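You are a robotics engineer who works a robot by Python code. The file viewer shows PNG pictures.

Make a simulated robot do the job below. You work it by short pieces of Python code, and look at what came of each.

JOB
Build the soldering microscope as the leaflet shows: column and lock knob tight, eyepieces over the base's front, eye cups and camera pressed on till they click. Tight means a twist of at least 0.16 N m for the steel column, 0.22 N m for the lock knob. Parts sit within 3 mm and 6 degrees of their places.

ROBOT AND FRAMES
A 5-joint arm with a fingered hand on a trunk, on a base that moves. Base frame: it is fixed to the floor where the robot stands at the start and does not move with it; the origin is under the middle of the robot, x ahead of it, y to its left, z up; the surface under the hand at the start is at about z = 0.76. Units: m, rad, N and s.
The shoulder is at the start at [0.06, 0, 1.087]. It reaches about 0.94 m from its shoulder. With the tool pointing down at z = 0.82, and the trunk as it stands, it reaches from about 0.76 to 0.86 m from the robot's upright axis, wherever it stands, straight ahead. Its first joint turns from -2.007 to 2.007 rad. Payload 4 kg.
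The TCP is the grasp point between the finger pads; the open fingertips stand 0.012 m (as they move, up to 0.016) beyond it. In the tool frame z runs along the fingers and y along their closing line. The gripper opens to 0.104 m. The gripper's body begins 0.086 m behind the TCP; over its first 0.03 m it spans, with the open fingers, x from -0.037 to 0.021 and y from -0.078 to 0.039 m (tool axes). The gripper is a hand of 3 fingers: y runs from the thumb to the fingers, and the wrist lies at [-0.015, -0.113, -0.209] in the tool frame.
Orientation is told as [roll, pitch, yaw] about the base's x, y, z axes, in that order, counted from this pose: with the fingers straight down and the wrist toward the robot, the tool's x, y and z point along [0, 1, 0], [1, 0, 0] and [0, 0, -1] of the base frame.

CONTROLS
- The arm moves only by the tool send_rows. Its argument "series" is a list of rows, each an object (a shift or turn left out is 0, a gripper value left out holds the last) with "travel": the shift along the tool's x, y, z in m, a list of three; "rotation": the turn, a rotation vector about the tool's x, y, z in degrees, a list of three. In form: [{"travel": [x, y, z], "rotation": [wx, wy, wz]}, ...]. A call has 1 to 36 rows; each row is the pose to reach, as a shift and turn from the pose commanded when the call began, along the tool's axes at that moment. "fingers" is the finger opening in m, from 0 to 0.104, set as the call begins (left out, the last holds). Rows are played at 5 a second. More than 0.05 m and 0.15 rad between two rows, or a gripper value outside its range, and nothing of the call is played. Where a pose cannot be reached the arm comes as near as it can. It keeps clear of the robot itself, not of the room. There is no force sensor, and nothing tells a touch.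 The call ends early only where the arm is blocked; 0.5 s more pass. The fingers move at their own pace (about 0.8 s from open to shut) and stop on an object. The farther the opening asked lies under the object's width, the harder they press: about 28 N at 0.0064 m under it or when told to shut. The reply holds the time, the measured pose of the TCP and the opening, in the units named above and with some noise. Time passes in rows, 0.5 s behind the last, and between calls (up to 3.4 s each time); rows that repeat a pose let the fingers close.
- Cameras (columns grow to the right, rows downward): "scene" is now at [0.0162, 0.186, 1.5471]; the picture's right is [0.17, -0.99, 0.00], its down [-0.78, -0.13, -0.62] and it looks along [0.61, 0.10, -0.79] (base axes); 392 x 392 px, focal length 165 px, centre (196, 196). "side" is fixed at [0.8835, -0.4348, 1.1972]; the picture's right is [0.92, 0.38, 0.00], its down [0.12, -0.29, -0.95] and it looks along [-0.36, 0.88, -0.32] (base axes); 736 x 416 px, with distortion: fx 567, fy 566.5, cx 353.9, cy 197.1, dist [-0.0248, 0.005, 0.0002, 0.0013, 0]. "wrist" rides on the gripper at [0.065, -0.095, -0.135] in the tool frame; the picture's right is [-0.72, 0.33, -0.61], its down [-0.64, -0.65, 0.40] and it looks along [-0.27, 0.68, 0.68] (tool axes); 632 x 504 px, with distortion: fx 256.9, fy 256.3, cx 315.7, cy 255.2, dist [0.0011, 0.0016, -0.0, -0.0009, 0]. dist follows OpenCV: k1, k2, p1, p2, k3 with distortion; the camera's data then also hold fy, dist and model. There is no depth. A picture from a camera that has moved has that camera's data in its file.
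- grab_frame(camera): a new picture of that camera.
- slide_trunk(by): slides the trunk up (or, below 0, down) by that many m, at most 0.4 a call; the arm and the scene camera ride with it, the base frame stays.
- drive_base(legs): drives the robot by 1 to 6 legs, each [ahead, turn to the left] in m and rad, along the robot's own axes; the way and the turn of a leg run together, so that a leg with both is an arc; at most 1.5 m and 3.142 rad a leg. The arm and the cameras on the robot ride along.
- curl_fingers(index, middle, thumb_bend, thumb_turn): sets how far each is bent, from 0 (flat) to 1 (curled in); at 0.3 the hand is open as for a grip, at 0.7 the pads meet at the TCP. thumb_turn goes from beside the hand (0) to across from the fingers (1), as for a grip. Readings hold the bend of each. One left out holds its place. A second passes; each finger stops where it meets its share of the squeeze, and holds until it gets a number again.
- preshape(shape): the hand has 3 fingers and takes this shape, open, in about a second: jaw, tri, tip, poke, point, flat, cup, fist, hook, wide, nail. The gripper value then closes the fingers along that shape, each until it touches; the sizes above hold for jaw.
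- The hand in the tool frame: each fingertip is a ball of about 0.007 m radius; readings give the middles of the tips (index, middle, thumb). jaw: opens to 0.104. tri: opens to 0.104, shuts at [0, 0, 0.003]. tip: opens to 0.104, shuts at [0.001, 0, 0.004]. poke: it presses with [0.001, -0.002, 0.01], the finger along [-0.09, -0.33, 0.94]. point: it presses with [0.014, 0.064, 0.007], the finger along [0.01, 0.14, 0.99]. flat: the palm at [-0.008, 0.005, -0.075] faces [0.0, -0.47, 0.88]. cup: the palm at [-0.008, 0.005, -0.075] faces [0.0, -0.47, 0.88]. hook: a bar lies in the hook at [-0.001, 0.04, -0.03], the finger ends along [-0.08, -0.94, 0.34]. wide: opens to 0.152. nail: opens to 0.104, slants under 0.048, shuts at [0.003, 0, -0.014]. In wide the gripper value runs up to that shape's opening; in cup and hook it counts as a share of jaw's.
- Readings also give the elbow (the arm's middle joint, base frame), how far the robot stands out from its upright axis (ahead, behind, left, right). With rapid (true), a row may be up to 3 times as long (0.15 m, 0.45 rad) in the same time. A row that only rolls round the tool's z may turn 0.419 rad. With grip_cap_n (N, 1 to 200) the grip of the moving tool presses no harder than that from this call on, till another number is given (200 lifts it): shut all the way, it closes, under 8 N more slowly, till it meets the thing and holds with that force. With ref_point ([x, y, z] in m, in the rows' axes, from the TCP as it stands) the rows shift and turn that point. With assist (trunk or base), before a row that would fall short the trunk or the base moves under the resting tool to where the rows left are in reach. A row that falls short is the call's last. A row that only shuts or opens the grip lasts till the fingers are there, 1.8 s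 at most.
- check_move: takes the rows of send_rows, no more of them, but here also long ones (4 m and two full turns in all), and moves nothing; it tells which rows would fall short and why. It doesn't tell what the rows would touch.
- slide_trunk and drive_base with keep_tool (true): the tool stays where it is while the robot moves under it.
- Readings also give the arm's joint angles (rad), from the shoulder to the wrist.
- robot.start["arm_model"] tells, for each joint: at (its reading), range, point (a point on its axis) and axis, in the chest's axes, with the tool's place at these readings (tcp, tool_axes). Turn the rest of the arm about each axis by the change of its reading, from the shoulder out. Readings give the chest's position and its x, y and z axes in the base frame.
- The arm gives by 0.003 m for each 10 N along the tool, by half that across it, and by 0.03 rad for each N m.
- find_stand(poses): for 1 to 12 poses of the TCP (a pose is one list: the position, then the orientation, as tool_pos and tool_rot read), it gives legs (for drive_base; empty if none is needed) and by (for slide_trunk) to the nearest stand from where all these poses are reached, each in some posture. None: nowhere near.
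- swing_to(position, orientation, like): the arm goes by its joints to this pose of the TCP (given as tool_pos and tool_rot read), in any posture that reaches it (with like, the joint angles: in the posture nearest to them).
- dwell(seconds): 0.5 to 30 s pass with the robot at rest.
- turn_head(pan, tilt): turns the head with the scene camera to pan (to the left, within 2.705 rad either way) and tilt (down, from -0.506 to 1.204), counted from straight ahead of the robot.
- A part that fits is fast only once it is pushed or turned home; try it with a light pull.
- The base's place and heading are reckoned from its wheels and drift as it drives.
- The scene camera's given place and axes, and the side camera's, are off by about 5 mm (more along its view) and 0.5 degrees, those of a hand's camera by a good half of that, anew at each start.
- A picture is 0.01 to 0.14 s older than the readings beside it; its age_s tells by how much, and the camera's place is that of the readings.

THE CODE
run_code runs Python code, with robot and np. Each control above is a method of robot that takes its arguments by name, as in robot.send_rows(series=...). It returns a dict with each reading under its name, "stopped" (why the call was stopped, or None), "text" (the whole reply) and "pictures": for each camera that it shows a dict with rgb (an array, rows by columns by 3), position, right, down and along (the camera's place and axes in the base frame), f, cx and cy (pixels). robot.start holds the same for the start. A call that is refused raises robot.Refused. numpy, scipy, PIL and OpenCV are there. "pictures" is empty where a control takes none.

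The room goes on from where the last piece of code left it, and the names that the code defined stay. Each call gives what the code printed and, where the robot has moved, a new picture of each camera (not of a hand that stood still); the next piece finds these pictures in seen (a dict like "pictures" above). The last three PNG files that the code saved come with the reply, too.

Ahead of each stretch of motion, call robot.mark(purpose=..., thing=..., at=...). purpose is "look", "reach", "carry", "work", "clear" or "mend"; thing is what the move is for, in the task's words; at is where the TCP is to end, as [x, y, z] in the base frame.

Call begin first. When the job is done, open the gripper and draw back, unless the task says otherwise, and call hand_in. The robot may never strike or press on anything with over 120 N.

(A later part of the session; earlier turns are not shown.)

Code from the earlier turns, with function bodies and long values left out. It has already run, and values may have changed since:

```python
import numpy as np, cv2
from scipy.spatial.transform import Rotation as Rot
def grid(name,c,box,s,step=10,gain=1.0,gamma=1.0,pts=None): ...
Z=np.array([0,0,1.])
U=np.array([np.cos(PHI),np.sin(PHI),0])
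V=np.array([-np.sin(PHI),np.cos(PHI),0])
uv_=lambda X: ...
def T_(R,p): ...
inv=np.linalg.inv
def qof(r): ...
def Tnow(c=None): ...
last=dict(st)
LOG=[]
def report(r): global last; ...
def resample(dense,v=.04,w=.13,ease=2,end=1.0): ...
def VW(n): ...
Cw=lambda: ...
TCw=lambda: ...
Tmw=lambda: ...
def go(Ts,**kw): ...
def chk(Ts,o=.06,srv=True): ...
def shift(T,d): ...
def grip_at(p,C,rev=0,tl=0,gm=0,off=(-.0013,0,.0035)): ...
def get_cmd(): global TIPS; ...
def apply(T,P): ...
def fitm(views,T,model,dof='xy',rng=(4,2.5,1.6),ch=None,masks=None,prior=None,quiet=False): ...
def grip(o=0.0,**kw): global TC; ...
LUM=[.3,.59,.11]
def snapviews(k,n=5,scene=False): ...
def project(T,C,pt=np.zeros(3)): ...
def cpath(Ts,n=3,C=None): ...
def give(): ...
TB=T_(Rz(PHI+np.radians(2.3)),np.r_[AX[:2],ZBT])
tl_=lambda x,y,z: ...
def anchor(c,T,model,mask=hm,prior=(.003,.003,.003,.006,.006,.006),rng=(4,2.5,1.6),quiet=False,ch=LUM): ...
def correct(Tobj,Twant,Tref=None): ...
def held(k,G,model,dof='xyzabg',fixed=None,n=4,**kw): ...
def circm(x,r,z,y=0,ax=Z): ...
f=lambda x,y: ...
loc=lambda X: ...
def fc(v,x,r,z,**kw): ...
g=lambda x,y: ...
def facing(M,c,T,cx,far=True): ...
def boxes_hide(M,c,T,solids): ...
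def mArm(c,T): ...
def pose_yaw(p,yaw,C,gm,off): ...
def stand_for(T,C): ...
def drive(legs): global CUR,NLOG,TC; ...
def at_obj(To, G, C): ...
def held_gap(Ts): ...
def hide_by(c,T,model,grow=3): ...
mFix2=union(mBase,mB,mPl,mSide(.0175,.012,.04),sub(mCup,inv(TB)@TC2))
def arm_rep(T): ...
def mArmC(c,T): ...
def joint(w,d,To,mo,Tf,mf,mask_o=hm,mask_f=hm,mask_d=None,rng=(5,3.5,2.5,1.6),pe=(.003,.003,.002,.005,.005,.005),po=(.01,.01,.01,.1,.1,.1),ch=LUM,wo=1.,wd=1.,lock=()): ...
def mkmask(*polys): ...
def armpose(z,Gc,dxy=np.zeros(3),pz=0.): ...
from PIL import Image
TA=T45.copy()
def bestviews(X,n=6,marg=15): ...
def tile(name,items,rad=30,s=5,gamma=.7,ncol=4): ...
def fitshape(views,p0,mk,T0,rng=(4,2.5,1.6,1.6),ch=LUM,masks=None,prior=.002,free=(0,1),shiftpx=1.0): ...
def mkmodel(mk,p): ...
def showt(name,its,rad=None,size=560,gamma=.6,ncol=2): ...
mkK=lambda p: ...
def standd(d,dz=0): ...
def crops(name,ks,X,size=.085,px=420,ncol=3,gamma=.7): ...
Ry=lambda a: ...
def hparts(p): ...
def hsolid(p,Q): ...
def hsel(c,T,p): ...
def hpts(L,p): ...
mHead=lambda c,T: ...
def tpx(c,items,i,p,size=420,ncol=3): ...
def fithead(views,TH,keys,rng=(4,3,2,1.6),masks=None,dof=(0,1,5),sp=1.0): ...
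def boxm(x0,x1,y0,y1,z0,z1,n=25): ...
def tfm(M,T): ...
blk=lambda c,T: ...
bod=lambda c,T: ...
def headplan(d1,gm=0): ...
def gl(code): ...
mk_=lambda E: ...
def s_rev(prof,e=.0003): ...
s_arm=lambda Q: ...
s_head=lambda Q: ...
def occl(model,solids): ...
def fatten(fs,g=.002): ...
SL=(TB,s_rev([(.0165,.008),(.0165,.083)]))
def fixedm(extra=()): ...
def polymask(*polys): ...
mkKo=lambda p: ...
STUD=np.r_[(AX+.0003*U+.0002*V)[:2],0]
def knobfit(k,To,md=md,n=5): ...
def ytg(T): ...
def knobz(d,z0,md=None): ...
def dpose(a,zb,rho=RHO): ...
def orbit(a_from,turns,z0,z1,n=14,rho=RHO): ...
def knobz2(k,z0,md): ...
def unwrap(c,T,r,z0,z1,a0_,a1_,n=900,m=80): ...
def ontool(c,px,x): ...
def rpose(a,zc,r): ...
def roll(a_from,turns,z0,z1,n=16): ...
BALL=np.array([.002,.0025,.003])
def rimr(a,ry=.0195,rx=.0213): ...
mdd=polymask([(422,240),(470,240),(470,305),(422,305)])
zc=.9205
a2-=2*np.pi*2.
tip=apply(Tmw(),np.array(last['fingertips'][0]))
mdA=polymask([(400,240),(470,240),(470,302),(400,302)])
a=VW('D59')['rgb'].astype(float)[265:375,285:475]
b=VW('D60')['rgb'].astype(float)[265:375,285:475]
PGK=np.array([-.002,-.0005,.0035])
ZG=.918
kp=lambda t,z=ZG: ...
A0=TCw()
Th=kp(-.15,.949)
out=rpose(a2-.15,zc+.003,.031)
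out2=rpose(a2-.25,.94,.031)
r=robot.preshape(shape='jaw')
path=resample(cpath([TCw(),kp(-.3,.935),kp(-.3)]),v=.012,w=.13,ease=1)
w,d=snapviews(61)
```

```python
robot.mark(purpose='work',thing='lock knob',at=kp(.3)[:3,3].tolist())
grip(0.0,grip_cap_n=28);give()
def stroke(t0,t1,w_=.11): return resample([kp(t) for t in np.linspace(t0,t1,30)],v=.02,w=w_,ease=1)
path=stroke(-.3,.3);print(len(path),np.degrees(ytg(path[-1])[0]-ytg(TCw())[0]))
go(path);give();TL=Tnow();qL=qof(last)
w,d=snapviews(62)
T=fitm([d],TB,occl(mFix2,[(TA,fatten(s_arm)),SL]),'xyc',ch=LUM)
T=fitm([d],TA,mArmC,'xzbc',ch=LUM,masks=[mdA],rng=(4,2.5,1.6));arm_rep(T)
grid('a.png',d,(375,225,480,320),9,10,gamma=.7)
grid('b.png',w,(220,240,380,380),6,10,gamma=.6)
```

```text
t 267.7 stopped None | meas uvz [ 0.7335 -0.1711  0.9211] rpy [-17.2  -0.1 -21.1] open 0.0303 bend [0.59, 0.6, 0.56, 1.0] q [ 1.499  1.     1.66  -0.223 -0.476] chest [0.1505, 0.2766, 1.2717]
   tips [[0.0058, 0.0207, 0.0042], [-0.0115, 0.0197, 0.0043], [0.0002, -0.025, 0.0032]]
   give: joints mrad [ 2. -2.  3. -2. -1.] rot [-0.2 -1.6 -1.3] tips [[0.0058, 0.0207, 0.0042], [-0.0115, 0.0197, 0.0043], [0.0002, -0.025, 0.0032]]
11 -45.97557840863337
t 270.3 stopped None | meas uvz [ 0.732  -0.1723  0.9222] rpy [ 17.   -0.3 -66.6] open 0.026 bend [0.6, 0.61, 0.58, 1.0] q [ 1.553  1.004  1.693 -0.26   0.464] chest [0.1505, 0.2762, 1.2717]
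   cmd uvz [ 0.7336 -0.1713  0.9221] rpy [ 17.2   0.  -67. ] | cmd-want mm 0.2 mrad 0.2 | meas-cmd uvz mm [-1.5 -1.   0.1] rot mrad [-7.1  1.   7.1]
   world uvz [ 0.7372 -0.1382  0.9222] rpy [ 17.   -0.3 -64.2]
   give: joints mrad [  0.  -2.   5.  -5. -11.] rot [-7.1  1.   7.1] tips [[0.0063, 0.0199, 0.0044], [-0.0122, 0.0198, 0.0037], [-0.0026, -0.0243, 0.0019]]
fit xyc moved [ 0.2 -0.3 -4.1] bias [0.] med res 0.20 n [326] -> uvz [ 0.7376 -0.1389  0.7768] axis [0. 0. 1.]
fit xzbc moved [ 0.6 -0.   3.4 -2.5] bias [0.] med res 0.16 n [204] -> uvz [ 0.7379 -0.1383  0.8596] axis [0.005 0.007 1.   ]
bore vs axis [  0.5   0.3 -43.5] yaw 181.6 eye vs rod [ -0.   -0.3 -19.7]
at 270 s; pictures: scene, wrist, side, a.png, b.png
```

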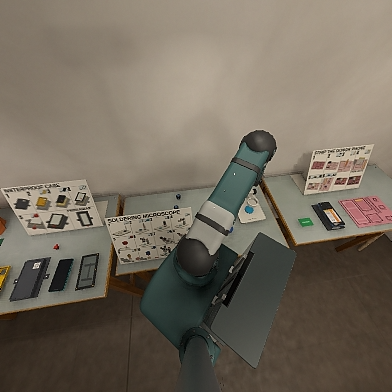

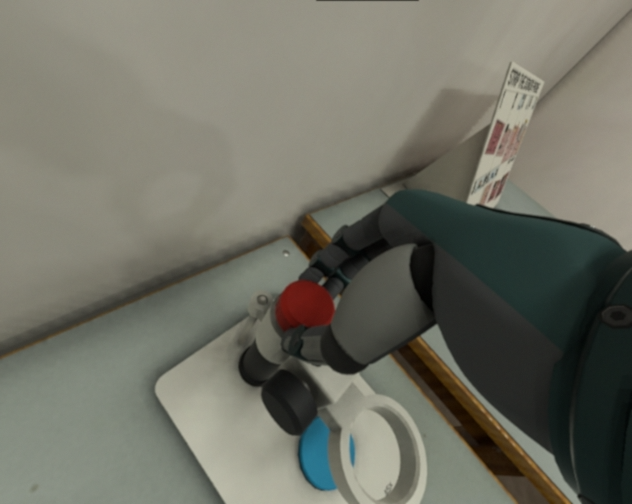

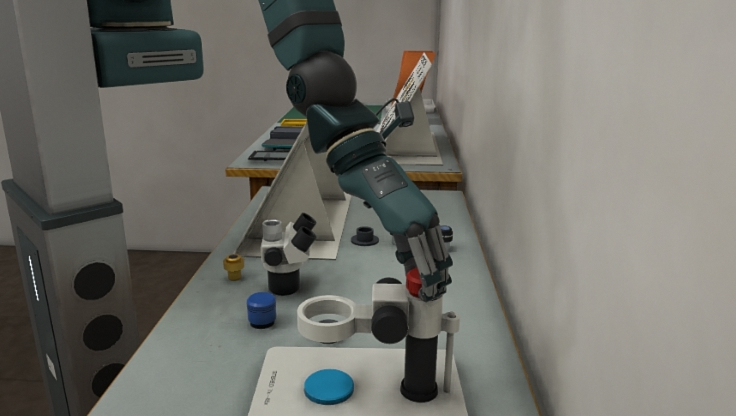

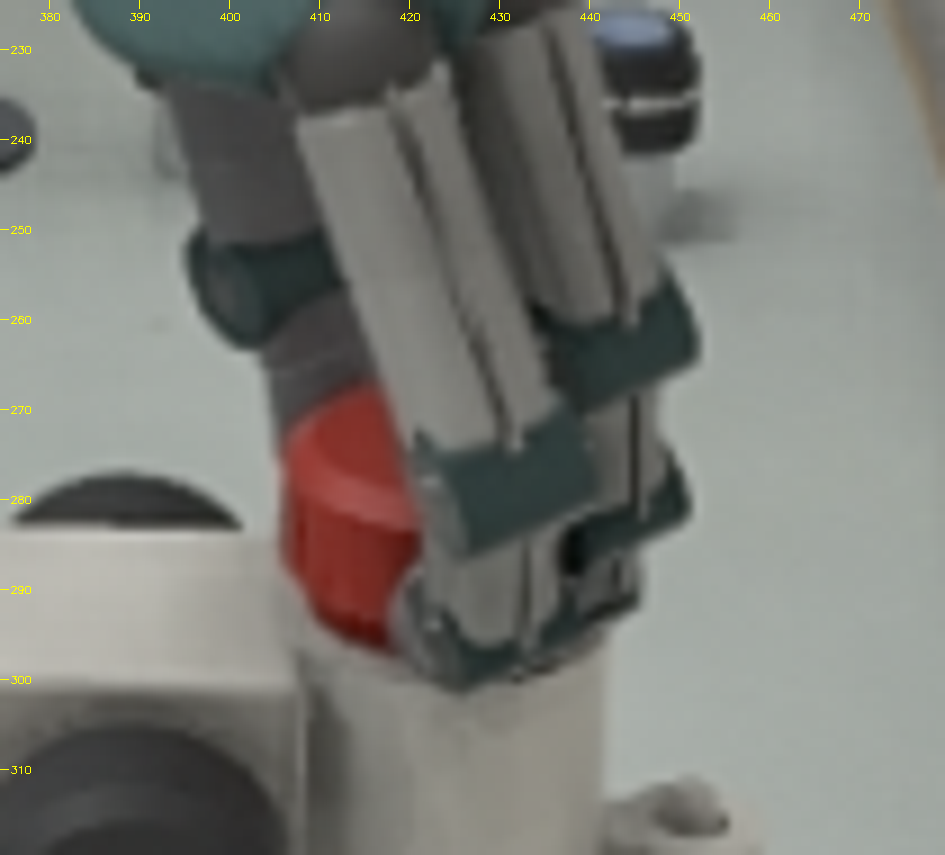

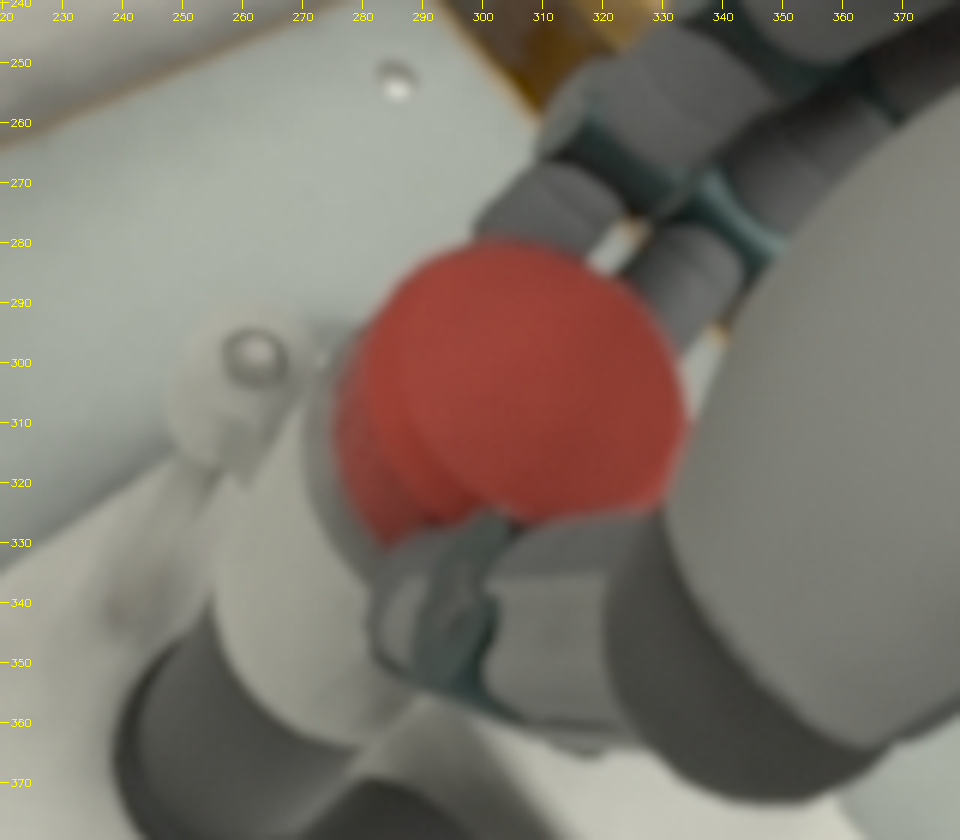

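```python
grip(.05);give()
print('spring back mrad',np.round(1000*uv_(Rot.from_matrix(Tnow()[:3,:3]@TL[:3,:3].T).as_rotvec()),1),np.round(1000*(qof(last)-qL)))
w,d=snapviews(63,8)
ims=[VW('D%d'%k)['rgb'].astype(float)[264:302,402:446] for k in (60,61,62,63)]
im=np.vstack([np.hstack([np.clip((a_[...,0]-50)*2.6,0,255) for a_ in ims[i:i+2]]) for i in (0,2)])
Image.fromarray(im.astype(np.uint8)).resize((88*14,76*14),Image.BICUBIC).save('a.png')
md3=polymask([(416,240),(470,240),(470,305),(414,305)])
print([knobz2(k,.9053,md3)[1] for k in (59,60,61,62,63)])
print([(l['t'],l['fingertips'][2][0],l['opening']) for l in LOG if 120<l['t']<165])
```

```text
t 271.6 stopped None | meas uvz [ 0.732  -0.172   0.9221] rpy [ 17.2  -0.4 -66.8] open 0.0506 bend [0.51, 0.51, 0.5, 1.0] q [ 1.553  1.004  1.693 -0.262  0.469] chest [0.1505, 0.2766, 1.2717]
   tips [[0.0059, 0.0325, 0.0036], [-0.0117, 0.0317, 0.003], [0.0003, -0.0328, 0.003]]
   give: joints mrad [ 0. -2.  5. -7. -6.] rot [-5.9 -2.1  2.9] tips [[0.0059, 0.0325, 0.0036], [-0.0117, 0.0317, 0.003], [0.0003, -0.0328, 0.003]]
spring back mrad [ 1.2 -3.1 -4.2] [ 0.  0.  0. -2.  5.]
[np.float64(906.65), np.float64(905.3), np.float64(905.38), np.float64(905.54), np.float64(905.63)]
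[(120.2, 0.0006, 0.0203), (121.3, 0.0011, 0.0377), (126.5, -0.0003, 0.0369), (128.0, 0.0009, 0.0194), (135.6, 0.0036, 0.0176), (136.7, 0.0004, 0.0387), (141.9, 0.0004, 0.0386), (143.2, 0.0, 0.0219), (150.7, -0.0073, 0.0129), (152.1, 0.0013, 0.0481), (157.7, 0.0001, 0.0475), (159.6, 0.0004, 0.0123), (161.3, -0.0046, 0.011), (162.7, -0.0046, 0.0111), (163.9, 0.0002, 0.0496)]
at 272 s; pictures: scene, wrist, side, a.png
```

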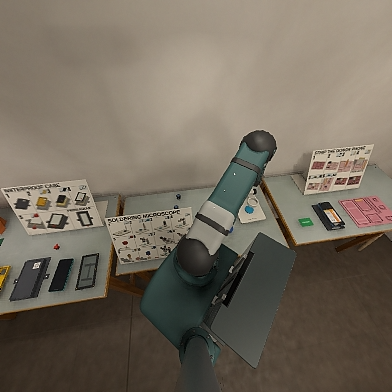

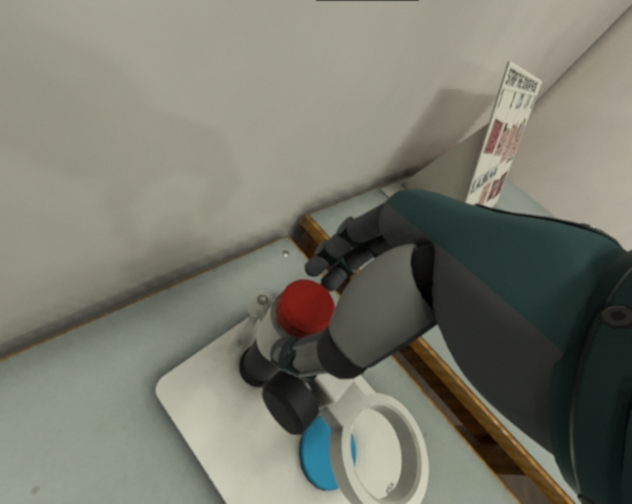

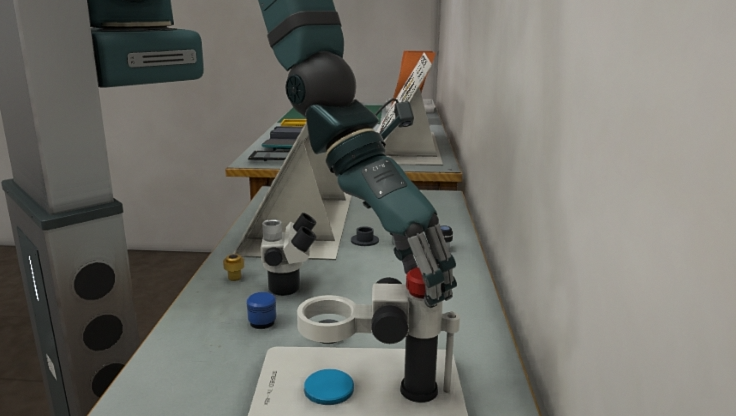

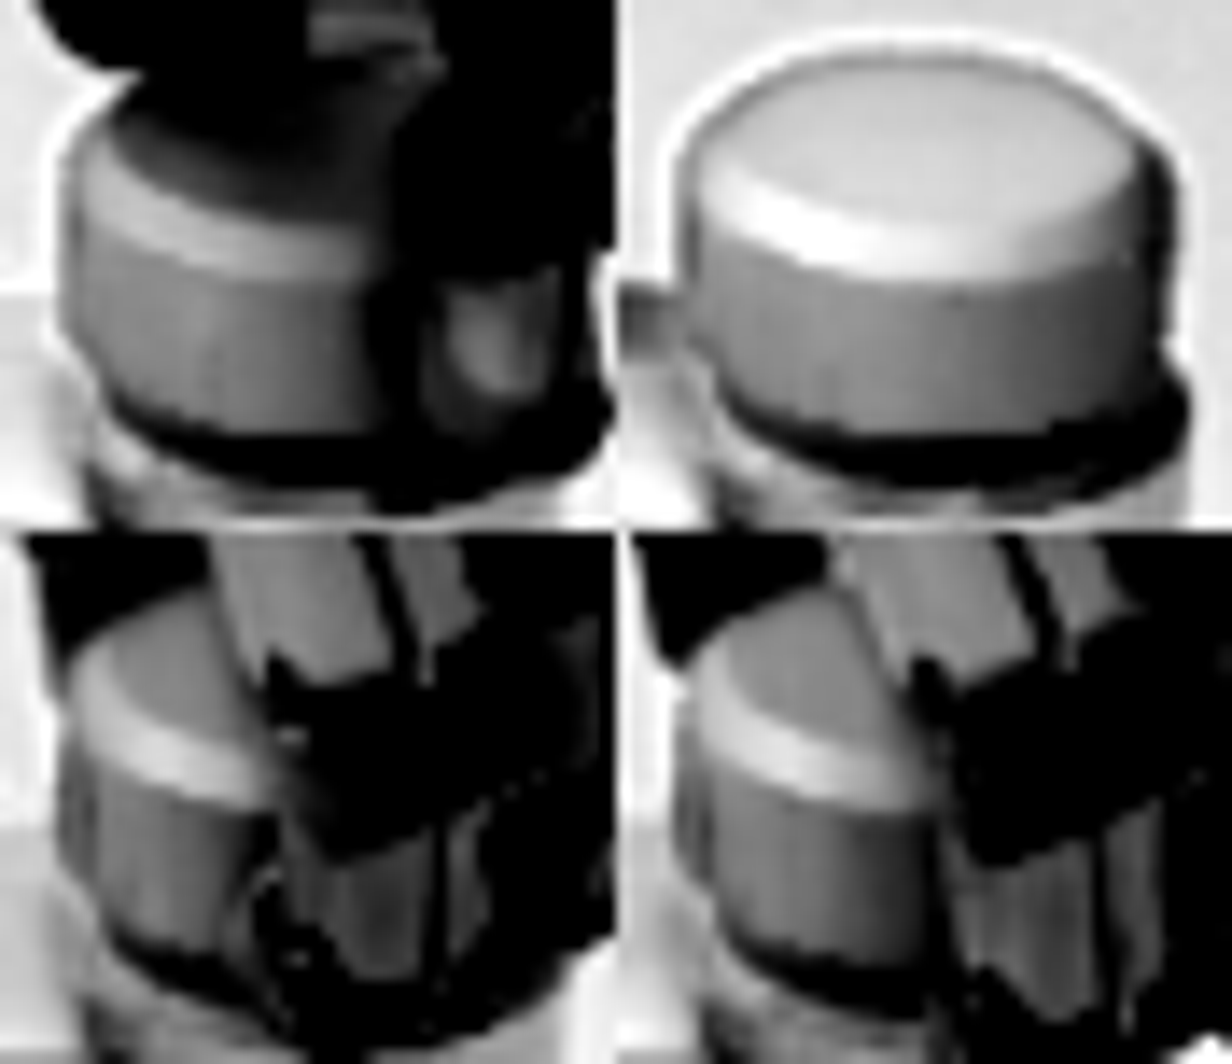

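```python
robot.mark(purpose='work',thing='lock knob',at=kp(.3)[:3,3].tolist())
go(stroke(.3,-.3,.145))
w,d=snapviews(64,8)
grip(0.0,grip_cap_n=28);give()
go(stroke(-.3,.3));give();TL=Tnow();qL=qof(last)
w,d=snapviews(65,8)
T=fitm([d],TB,occl(mFix2,[(TA,fatten(s_arm)),SL]),'xyc',ch=LUM)
T=fitm([d],TA,mArmC,'xzbc',ch=LUM,masks=[mdA],rng=(4,2.5,1.6));arm_rep(T)
def kn(ks,name='a.png'):
    ims=[VW('D%d'%k)['rgb'].astype(float)[264:302,402:446] for k in ks]
    im=np.vstack([np.hstack([np.clip((a_[...,0]-40)*2.6,0,255) for a_ in ims[i:i+2]]) for i in (0,2)])
    Image.fromarray(im.astype(np.uint8)).resize((88*14,76*14),Image.BICUBIC).save(name)
kn((61,64,62,65));print([knobz2(k,.9053,None)[1] for k in (61,64)])
```

```text
t 273.6 stopped None | meas uvz [ 0.7345 -0.1702  0.9219] rpy [-17.3   0.  -20.7] open 0.0502 bend [0.51, 0.51, 0.51, 1.0] q [ 1.499  1.002  1.655 -0.218 -0.482] chest [0.1504, 0.2766, 1.2717]
   cmd uvz [ 0.7341 -0.1688  0.9207] rpy [-17.2   0.  -21. ] | cmd-want mm 0.1 mrad 0.2 | meas-cmd uvz mm [ 0.4 -1.4  1.2] rot mrad [-2.2  1.4  5.5]
   world uvz [ 0.7395 -0.136   0.9219] rpy [-17.3   0.  -18.4]
t 274.9 stopped None | meas uvz [ 0.7338 -0.1697  0.9213] rpy [-17.2   0.  -20.8] open 0.0298 bend [0.59, 0.6, 0.57, 1.0] q [ 1.499  1.004  1.656 -0.218 -0.478] chest [0.1501, 0.2766, 1.2717]
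   tips [[0.0066, 0.0204, 0.0038], [-0.0106, 0.0196, 0.004], [0.0003, -0.0243, 0.0022]]
   give: joints mrad [ 1.  1. -0.  3. -3.] rot [-0.1  0.9  3.1] tips [[0.0066, 0.0204, 0.0038], [-0.0106, 0.0196, 0.004], [0.0003, -0.0243, 0.0022]]
t 277.8 stopped None | meas uvz [ 0.7335 -0.1724  0.9215] rpy [ 16.9  -0.1 -66.4] open 0.0238 bend [0.6, 0.61, 0.58, 1.0] q [ 1.552  1.005  1.688 -0.255  0.463] chest [0.1498, 0.2762, 1.2698]
   cmd uvz [ 0.7337 -0.1714  0.922 ] rpy [ 17.2   0.  -67. ] | cmd-want mm 0.1 mrad 0.1 | meas-cmd uvz mm [-0.2 -1.  -0.6] rot mrad [-3.6  4.3 10.3]
   world uvz [ 0.7386 -0.1383  0.9215] rpy [ 16.9  -0.1 -64.1]
   give: joints mrad [ -0.  -1.   1.  -0. -12.] rot [-3.6  4.3 10.3] tips [[0.005, 0.0201, 0.0045], [-0.0105, 0.0204, 0.0036], [-0.0036, -0.0249, 0.0033]]
fit xyc moved [ 0.2 -0.3 -4.2] bias [0.] med res 0.20 n [326] -> uvz [ 0.7376 -0.1389  0.7768] axis [0. 0. 1.]
fit xzbc moved [ 0.6  0.   4.1 -5.9] bias [0.] med res 0.17 n [204] -> uvz [ 0.7378 -0.1383  0.8596] axis [0.006 0.007 1.   ]
bore vs axis [  0.4   0.3 -43.5] yaw 181.4 eye vs rod [ -0.1  -0.4 -19.7]
[np.float64(905.38), np.float64(905.38)]
at 278 s; pictures: scene, wrist, side, a.png
```

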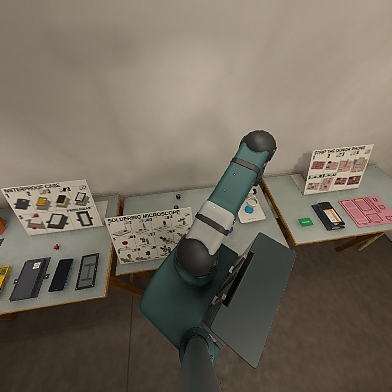

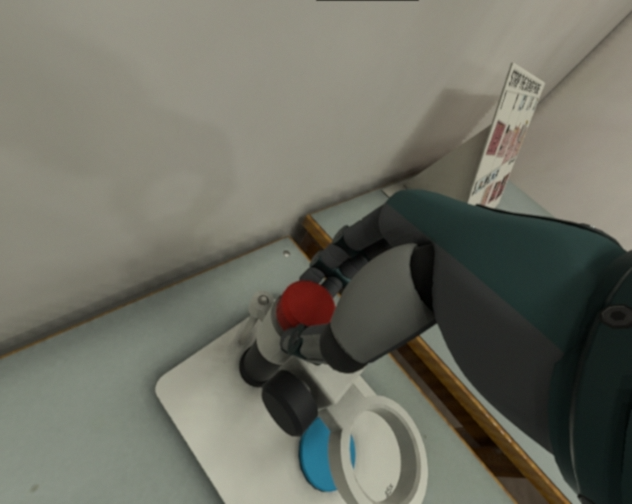

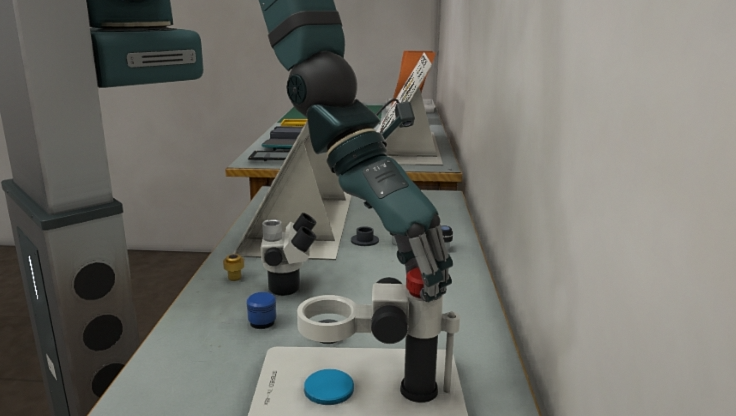

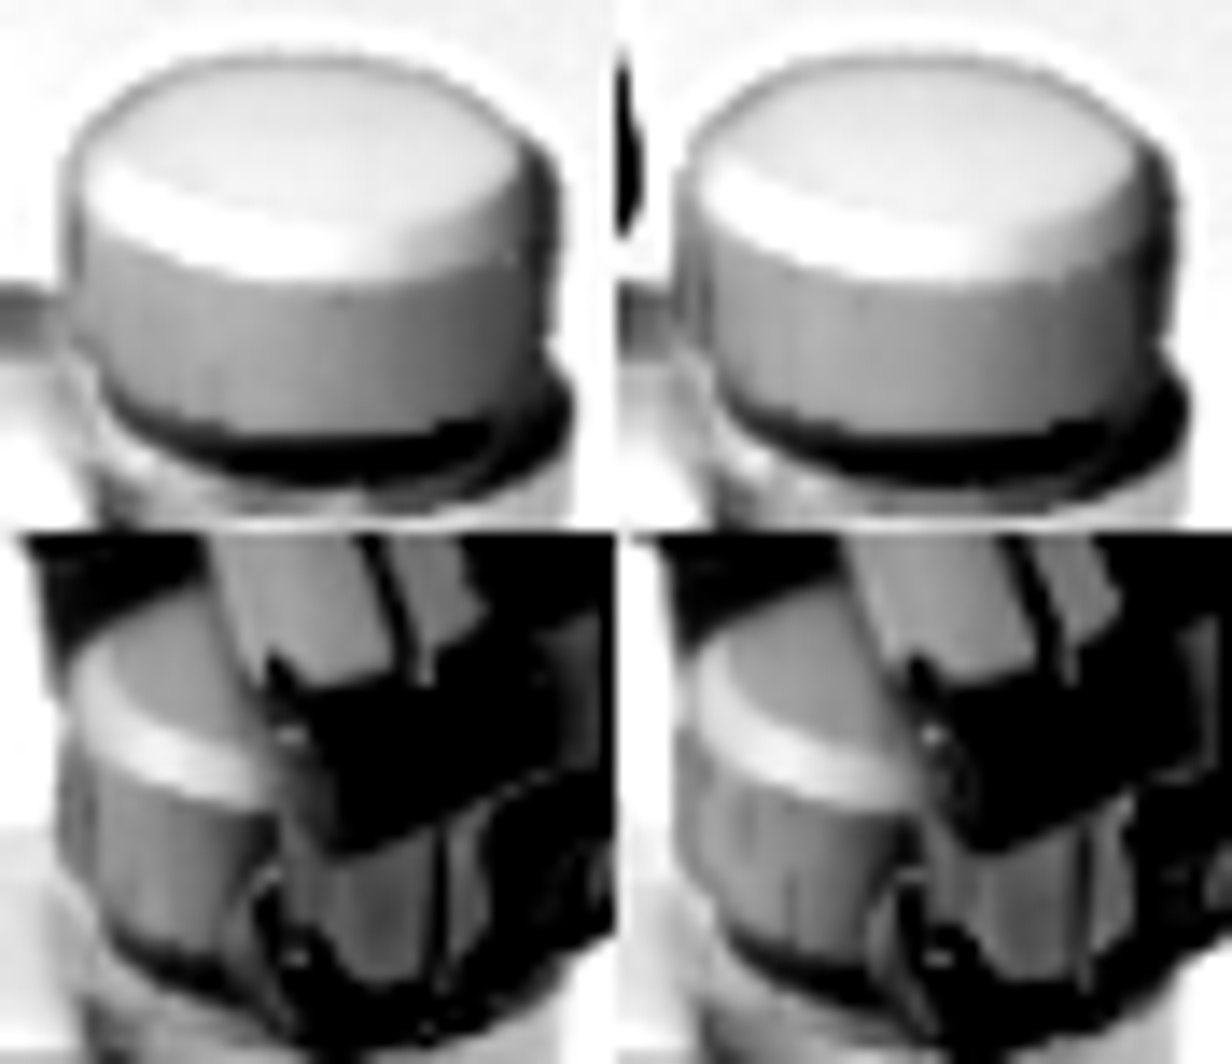

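```python
robot.mark(purpose='work',thing='lock knob',at=kp(.3)[:3,3].tolist())
grip(.05);give()
print('spring back mrad',np.round(1000*uv_(Rot.from_matrix(Tnow()[:3,:3]@TL[:3,:3].T).as_rotvec()),1),np.round(1000*(qof(last)-qL)))
go(stroke(.3,-.3,.145))
w,d=snapviews(66,8)
grip(0.0,grip_cap_n=200);give()
go(stroke(-.3,.3,.09));give();TL=Tnow();qL=qof(last)
w,d=snapviews(67,8)
T=fitm([d],TB,occl(mFix2,[(TA,fatten(s_arm)),SL]),'xyc',ch=LUM)
T=fitm([d],TA,mArmC,'xzbc',ch=LUM,masks=[mdA],rng=(4,2.5,1.6));arm_rep(T)
kn((64,66,65,67));print([knobz2(k,.9053,None)[1] for k in (61,64,66)])
```

```text
t 278.9 stopped None | meas uvz [ 0.734  -0.1724  0.9227] rpy [ 17.2  -0.1 -66.9] open 0.0512 bend [0.5, 0.51, 0.5, 1.0] q [ 1.553  1.004  1.688 -0.253  0.473] chest [0.1503, 0.2768, 1.2703]
   tips [[0.0058, 0.0324, 0.0045], [-0.0107, 0.0318, 0.0037], [-0.0001, -0.0343, 0.0034]]
   give: joints mrad [ 1. -2.  1.  2. -2.] rot [-1.3 -0.2  1.3] tips [[0.0058, 0.0324, 0.0045], [-0.0107, 0.0318, 0.0037], [-0.0001, -0.0343, 0.0034]]
spring back mrad [ 2.3 -4.5 -9. ] [ 1. -1.  0.  2. 10.]
t 280.9 stopped None | meas uvz [ 0.7344 -0.1697  0.9201] rpy [-17.3   0.3 -20.7] open 0.0513 bend [0.5, 0.51, 0.5, 1.0] q [ 1.497  1.004  1.655 -0.216 -0.48 ] chest [0.1503, 0.2767, 1.2703]
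   cmd uvz [ 0.7341 -0.1688  0.9205] rpy [-17.2  -0.  -21. ] | cmd-want mm 0.3 mrad 0.1 | meas-cmd uvz mm [ 0.3 -1.  -0.4] rot mrad [1.  5.9 5.8]
   world uvz [ 0.7394 -0.1356  0.9201] rpy [-17.3   0.3 -18.4]
t 282.2 stopped None | meas uvz [ 0.7344 -0.1693  0.9198] rpy [-17.1   0.3 -20.8] open 0.0307 bend [0.6, 0.6, 0.56, 1.0] q [ 1.497  1.004  1.655 -0.215 -0.476] chest [0.1502, 0.2768, 1.2703]
   tips [[0.0061, 0.0201, 0.0045], [-0.0105, 0.0204, 0.0033], [0.0002, -0.024, 0.0019]]
   give: joints mrad [-1.  1. -2.  6. -1.] rot [2.9 4.9 3.6] tips [[0.0061, 0.0201, 0.0045], [-0.0105, 0.0204, 0.0033], [0.0002, -0.024, 0.0019]]
t 285.3 stopped None | meas uvz [ 0.7405 -0.1755  0.9256] rpy [ 17.7  -0.5 -67.1] open 0.0107 bend [0.68, 0.64, 0.68, 0.97] q [ 1.55   1.005  1.672 -0.251  0.482] chest [0.152, 0.2762, 1.271]
   cmd uvz [ 0.7336 -0.1713  0.9221] rpy [ 17.2   0.  -67. ] | cmd-want mm 0.2 mrad 0.3 | meas-cmd uvz mm [ 6.9 -4.2  3.6] rot mrad [ -4.8 -10.8  -2.1]
   world uvz [ 0.7458 -0.1411  0.9256] rpy [ 17.7  -0.5 -64.8]
   give: joints mrad [ -3.  -0. -16.   4.   7.] rot [ -4.8 -10.8  -2.1] tips [[0.0061, 0.0096, 0.0041], [-0.0103, 0.0139, 0.0039], [0.0119, 0.0051, -0.0055]]
fit xyc moved [ 0.2 -0.4 -4. ] bias [0.] med res 0.21 n [327] -> uvz [ 0.7376 -0.139   0.7768] axis [0. 0. 1.]
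fit xzbc moved [ 0.4 -0.   4.5 -2.1] bias [0.] med res 0.15 n [205] -> uvz [ 0.7377 -0.1383  0.8596] axis [0.006 0.007 1.   ]
bore vs axis [  0.3   0.3 -43.5] yaw 181.6 eye vs rod [ -0.2  -0.3 -19.7]
[np.float64(905.38), np.float64(905.38), np.float64(905.43)]
at 285 s; pictures: scene, wrist, side, a.png
```

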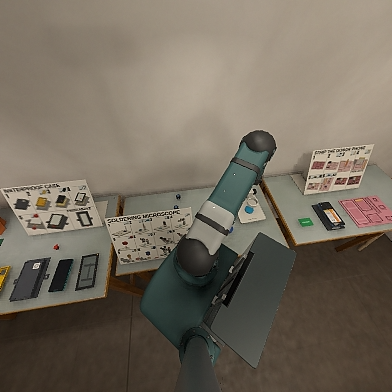

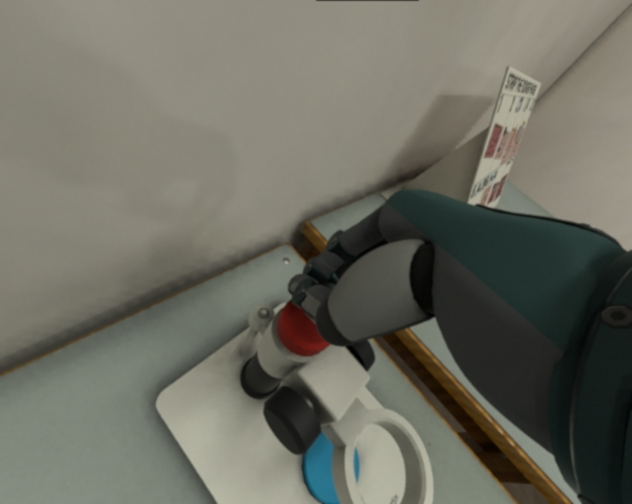

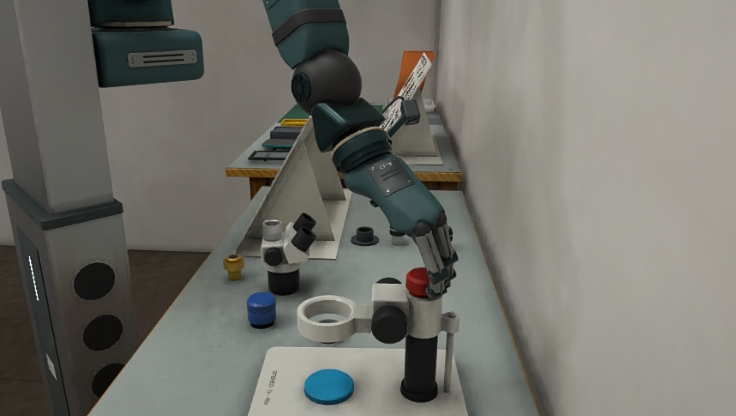

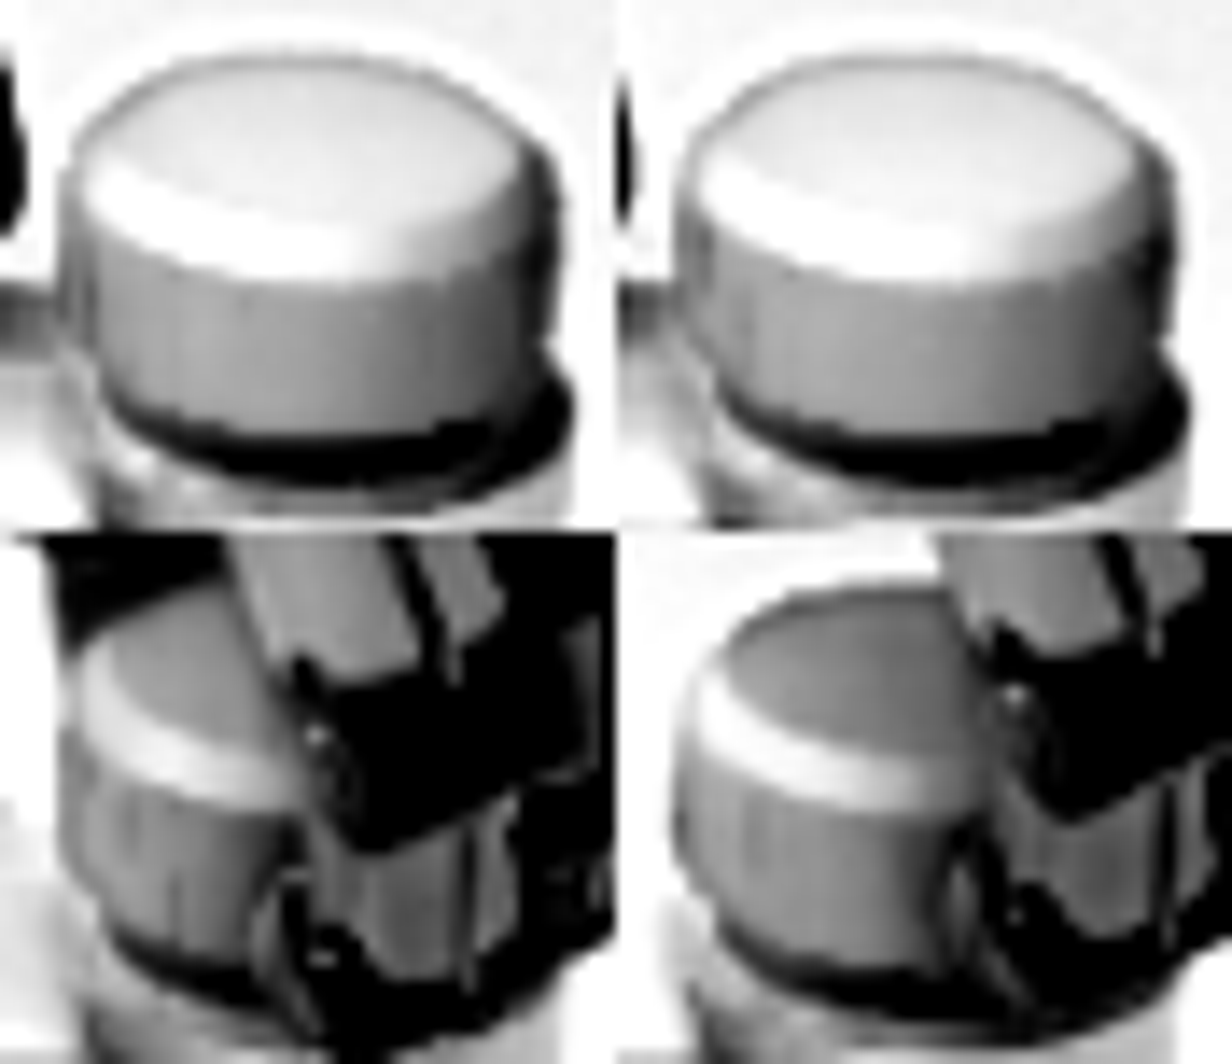

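```python
Tm=Tmw()
for t_ in last['fingertips']:
    p_=uv_(apply(Tm,np.array(t_))-STUD);print(np.round(1000*p_,1),'r %.1f az %.0f'%(1000*np.hypot(*p_[:2]),np.degrees(np.arctan2(p_[1],p_[0]))))
print(np.round(1000*uv_(Tm[:3,3]-TCw()[:3,3]),1))
grid('a.png',w,(220,220,380,380),6,10,gamma=.6);grid('b.png',d,(390,225,480,320),9,10,gamma=.7)
```

```text
[ 18.6  -8.4 923.7] r 20.4 az -24
[  6.2 -19.  918.9] r 20.0 az -72
[ 19.   -3.1 934.5] r 19.2 az -9
[ 7.1 -3.9  3.6]
at 285 s; pictures: a.png, b.png
```

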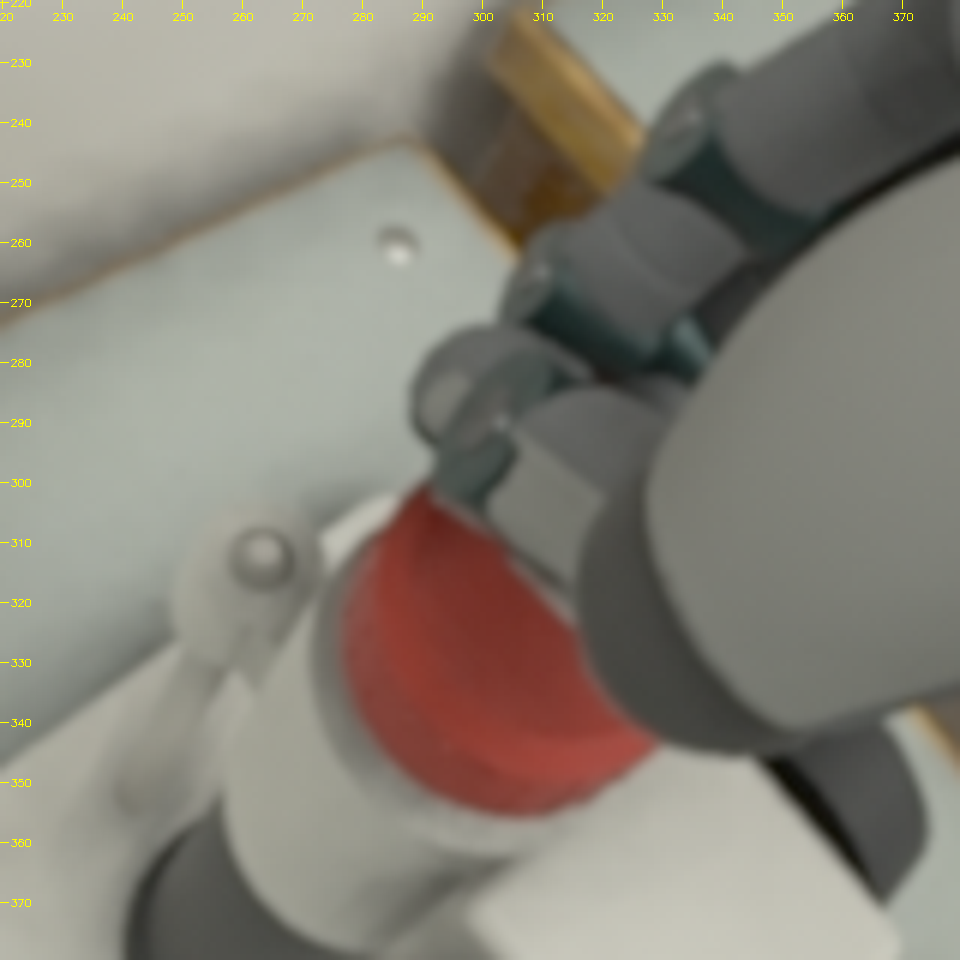

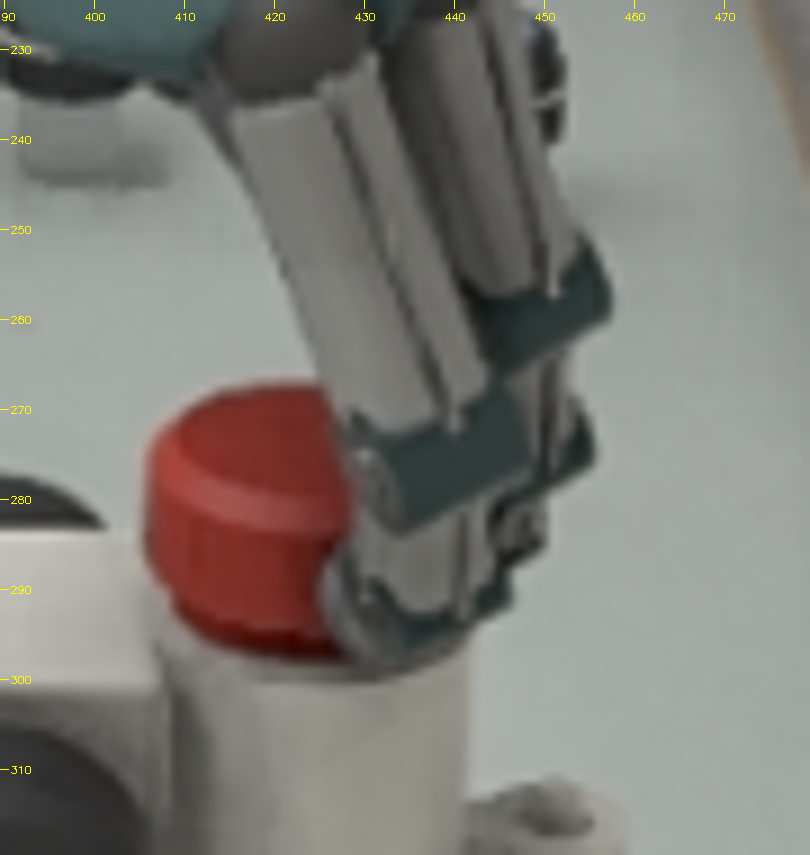

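```python
GK_=-.06;ZG=.9172
kp=lambda t,z=None:grip_at(np.r_[(STUD+.0012*V)[:2],ZG if z is None else z],Cw(),0,t,GK_,off=PGK)
o_=np.cos(np.radians(-48))*U+np.sin(np.radians(-48))*V
A0=TCw();B0=project(T_(A0[:3,:3],Tmw()[:3,3]),Cw())
path=[project(shift(B0,.003*o_),Cw()),project(shift(B0,.009*o_+.004*Z),Cw())]
path+=resample(cpath([path[-1],project(shift(B0,.010*o_+.022*Z),Cw()),kp(.1,.949)]),v=.015,w=.13,ease=1)
robot.mark(purpose='mend',thing='lock knob',at=kp(-.3)[:3,3].tolist())
go(path,grip_cap_n=4)
path=resample(cpath([TCw(),kp(-.1,.949),kp(-.3,.944),kp(-.3)]),v=.012,w=.12,ease=1);print(len(path),[round(T[2,3],3) for T in path])
go(path,fingers=.056)
print('knob in tool',np.round(apply(inv(Tmw()),np.r_[STUD[:2],ZG]),4));give()
w,d=snapviews(68,8);print([knobz2(k,.9053,None)[1] for k in (66,68)])
grid('a.png',d,(375,225,480,320),9,10,gamma=.7)
```

```text
t 287.2 stopped None | meas uvz [ 0.7348 -0.1716  0.9527] rpy [  5.7  -3.4 -51.5] open 0.0001 bend [0.7, 0.71, 0.7, 1.0] q [ 1.536  0.929  1.705 -0.204  0.15 ] chest [0.1512, 0.2779, 1.2719]
   cmd uvz [ 0.7342 -0.1703  0.9526] rpy [  5.7  -3.4 -51.7] | cmd-want mm 0.2 mrad 0.2 | meas-cmd uvz mm [ 0.6 -1.2  0.2] rot mrad [0.7 1.1 2.7]
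   world uvz [ 0.7399 -0.1374  0.9527] rpy [  5.7  -3.4 -49.2]
8 [np.float64(0.953), np.float64(0.952), np.float64(0.952), np.float64(0.951), np.float64(0.948), np.float64(0.938), np.float64(0.926), np.float64(0.92)]
t 289.2 stopped None | meas uvz [ 0.7323 -0.1709  0.9203] rpy [-17.   -3.2 -22.6] open 0.0556 bend [0.48, 0.49, 0.49, 1.0] q [ 1.501  1.002  1.696 -0.311 -0.443] chest [0.1512, 0.278, 1.272]
   cmd uvz [ 0.734  -0.1687  0.9201] rpy [-17.2  -3.4 -22.5] | cmd-want mm 0.1 mrad 0.1 | meas-cmd uvz mm [-1.8 -2.2  0.2] rot mrad [ 4.7  2.  -2.2]
   world uvz [ 0.7373 -0.1368  0.9203] rpy [-17.   -3.2 -20.3]
knob in tool [-0.0004  0.0007  0.0034]
   give: joints mrad [ 1. -2.  2.  4.  0.] rot [ 4.7  2.  -2.2] tips [[0.0061, 0.0345, 0.0036], [-0.0111, 0.035, 0.0045], [-0.0001, -0.0363, 0.0032]]
[np.float64(905.43), np.float64(905.29)]
at 289 s; pictures: scene, wrist, side, a.png
```

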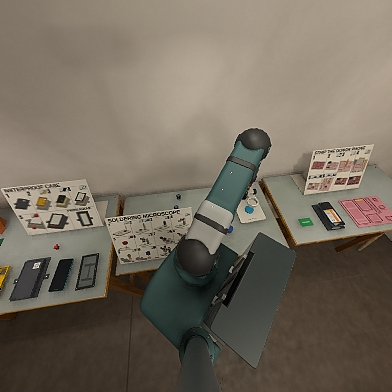

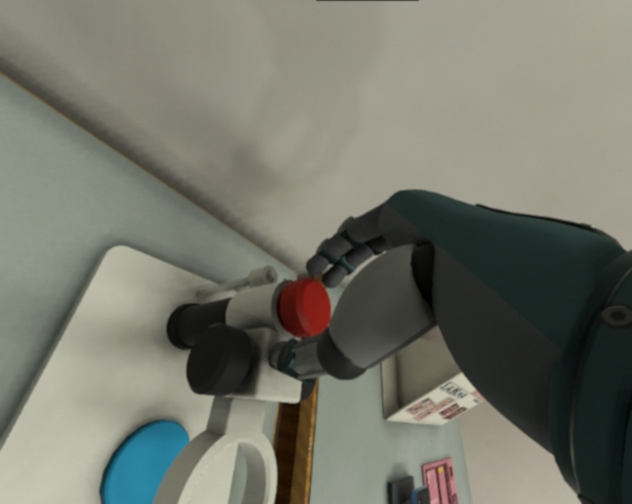

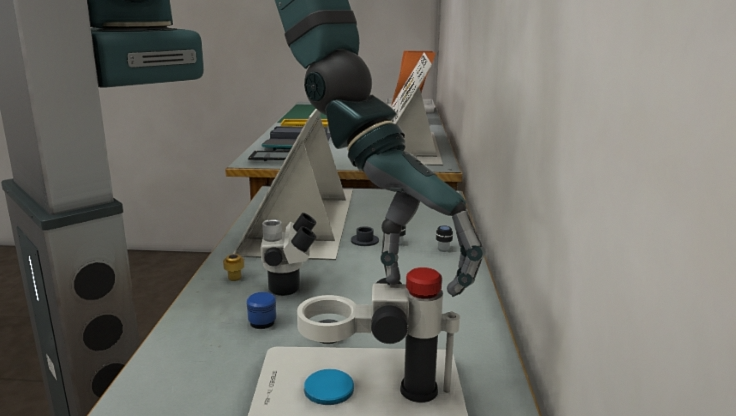

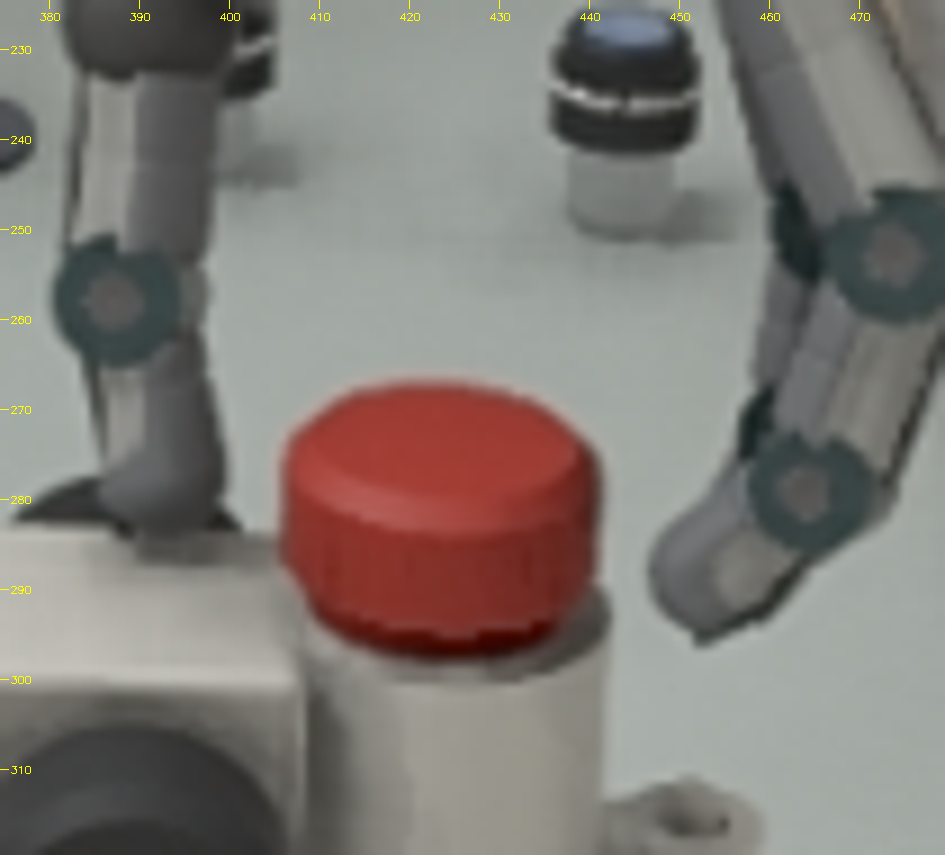

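```python
robot.mark(purpose='work',thing='lock knob',at=kp(.1)[:3,3].tolist())
grip(0.0,grip_cap_n=28);give()
go(stroke(-.3,.1,.10));give();TL=Tnow();qL=qof(last)
w,d=snapviews(69,8)
kn((66,68,67,69))
```

```text
t 291.0 stopped None | meas uvz [ 0.7321 -0.171   0.9202] rpy [-16.9  -3.3 -22.8] open 0.0264 bend [0.6, 0.59, 0.58, 1.0] q [ 1.501  1.002  1.696 -0.312 -0.44 ] chest [0.1513, 0.2778, 1.2719]
   tips [[0.0081, 0.0198, 0.0043], [-0.0106, 0.0208, 0.004], [-0.0003, -0.0225, 0.0026]]
   give: joints mrad [ 1. -2.  2.  3.  3.] rot [ 5.7  0.9 -4.2] tips [[0.0081, 0.0198, 0.0043], [-0.0106, 0.0208, 0.004], [-0.0003, -0.0225, 0.0026]]
t 293.0 stopped None | meas uvz [ 0.7359 -0.1687  0.9197] rpy [  5.4  -3.1 -50.8] open 0.0237 bend [0.62, 0.6, 0.58, 1.0] q [ 1.532  1.007  1.67  -0.243  0.141] chest [0.1511, 0.2781, 1.2719]
   cmd uvz [ 0.7341 -0.1706  0.9208] rpy [  5.7  -3.4 -51.7] | cmd-want mm 0.1 mrad 0.4 | meas-cmd uvz mm [ 1.8  2.  -1.2] rot mrad [ 0.   8.  15.2]
   world uvz [ 0.7409 -0.1344  0.9197] rpy [  5.4  -3.1 -48.5]
   give: joints mrad [ -5.   1.  -3.   6. -12.] rot [ 0.   8.  15.2] tips [[0.0081, 0.0184, 0.0038], [-0.0102, 0.0209, 0.003], [-0.008, -0.0227, 0.0012]]
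at 293 s; pictures: scene, wrist, side, a.png
```

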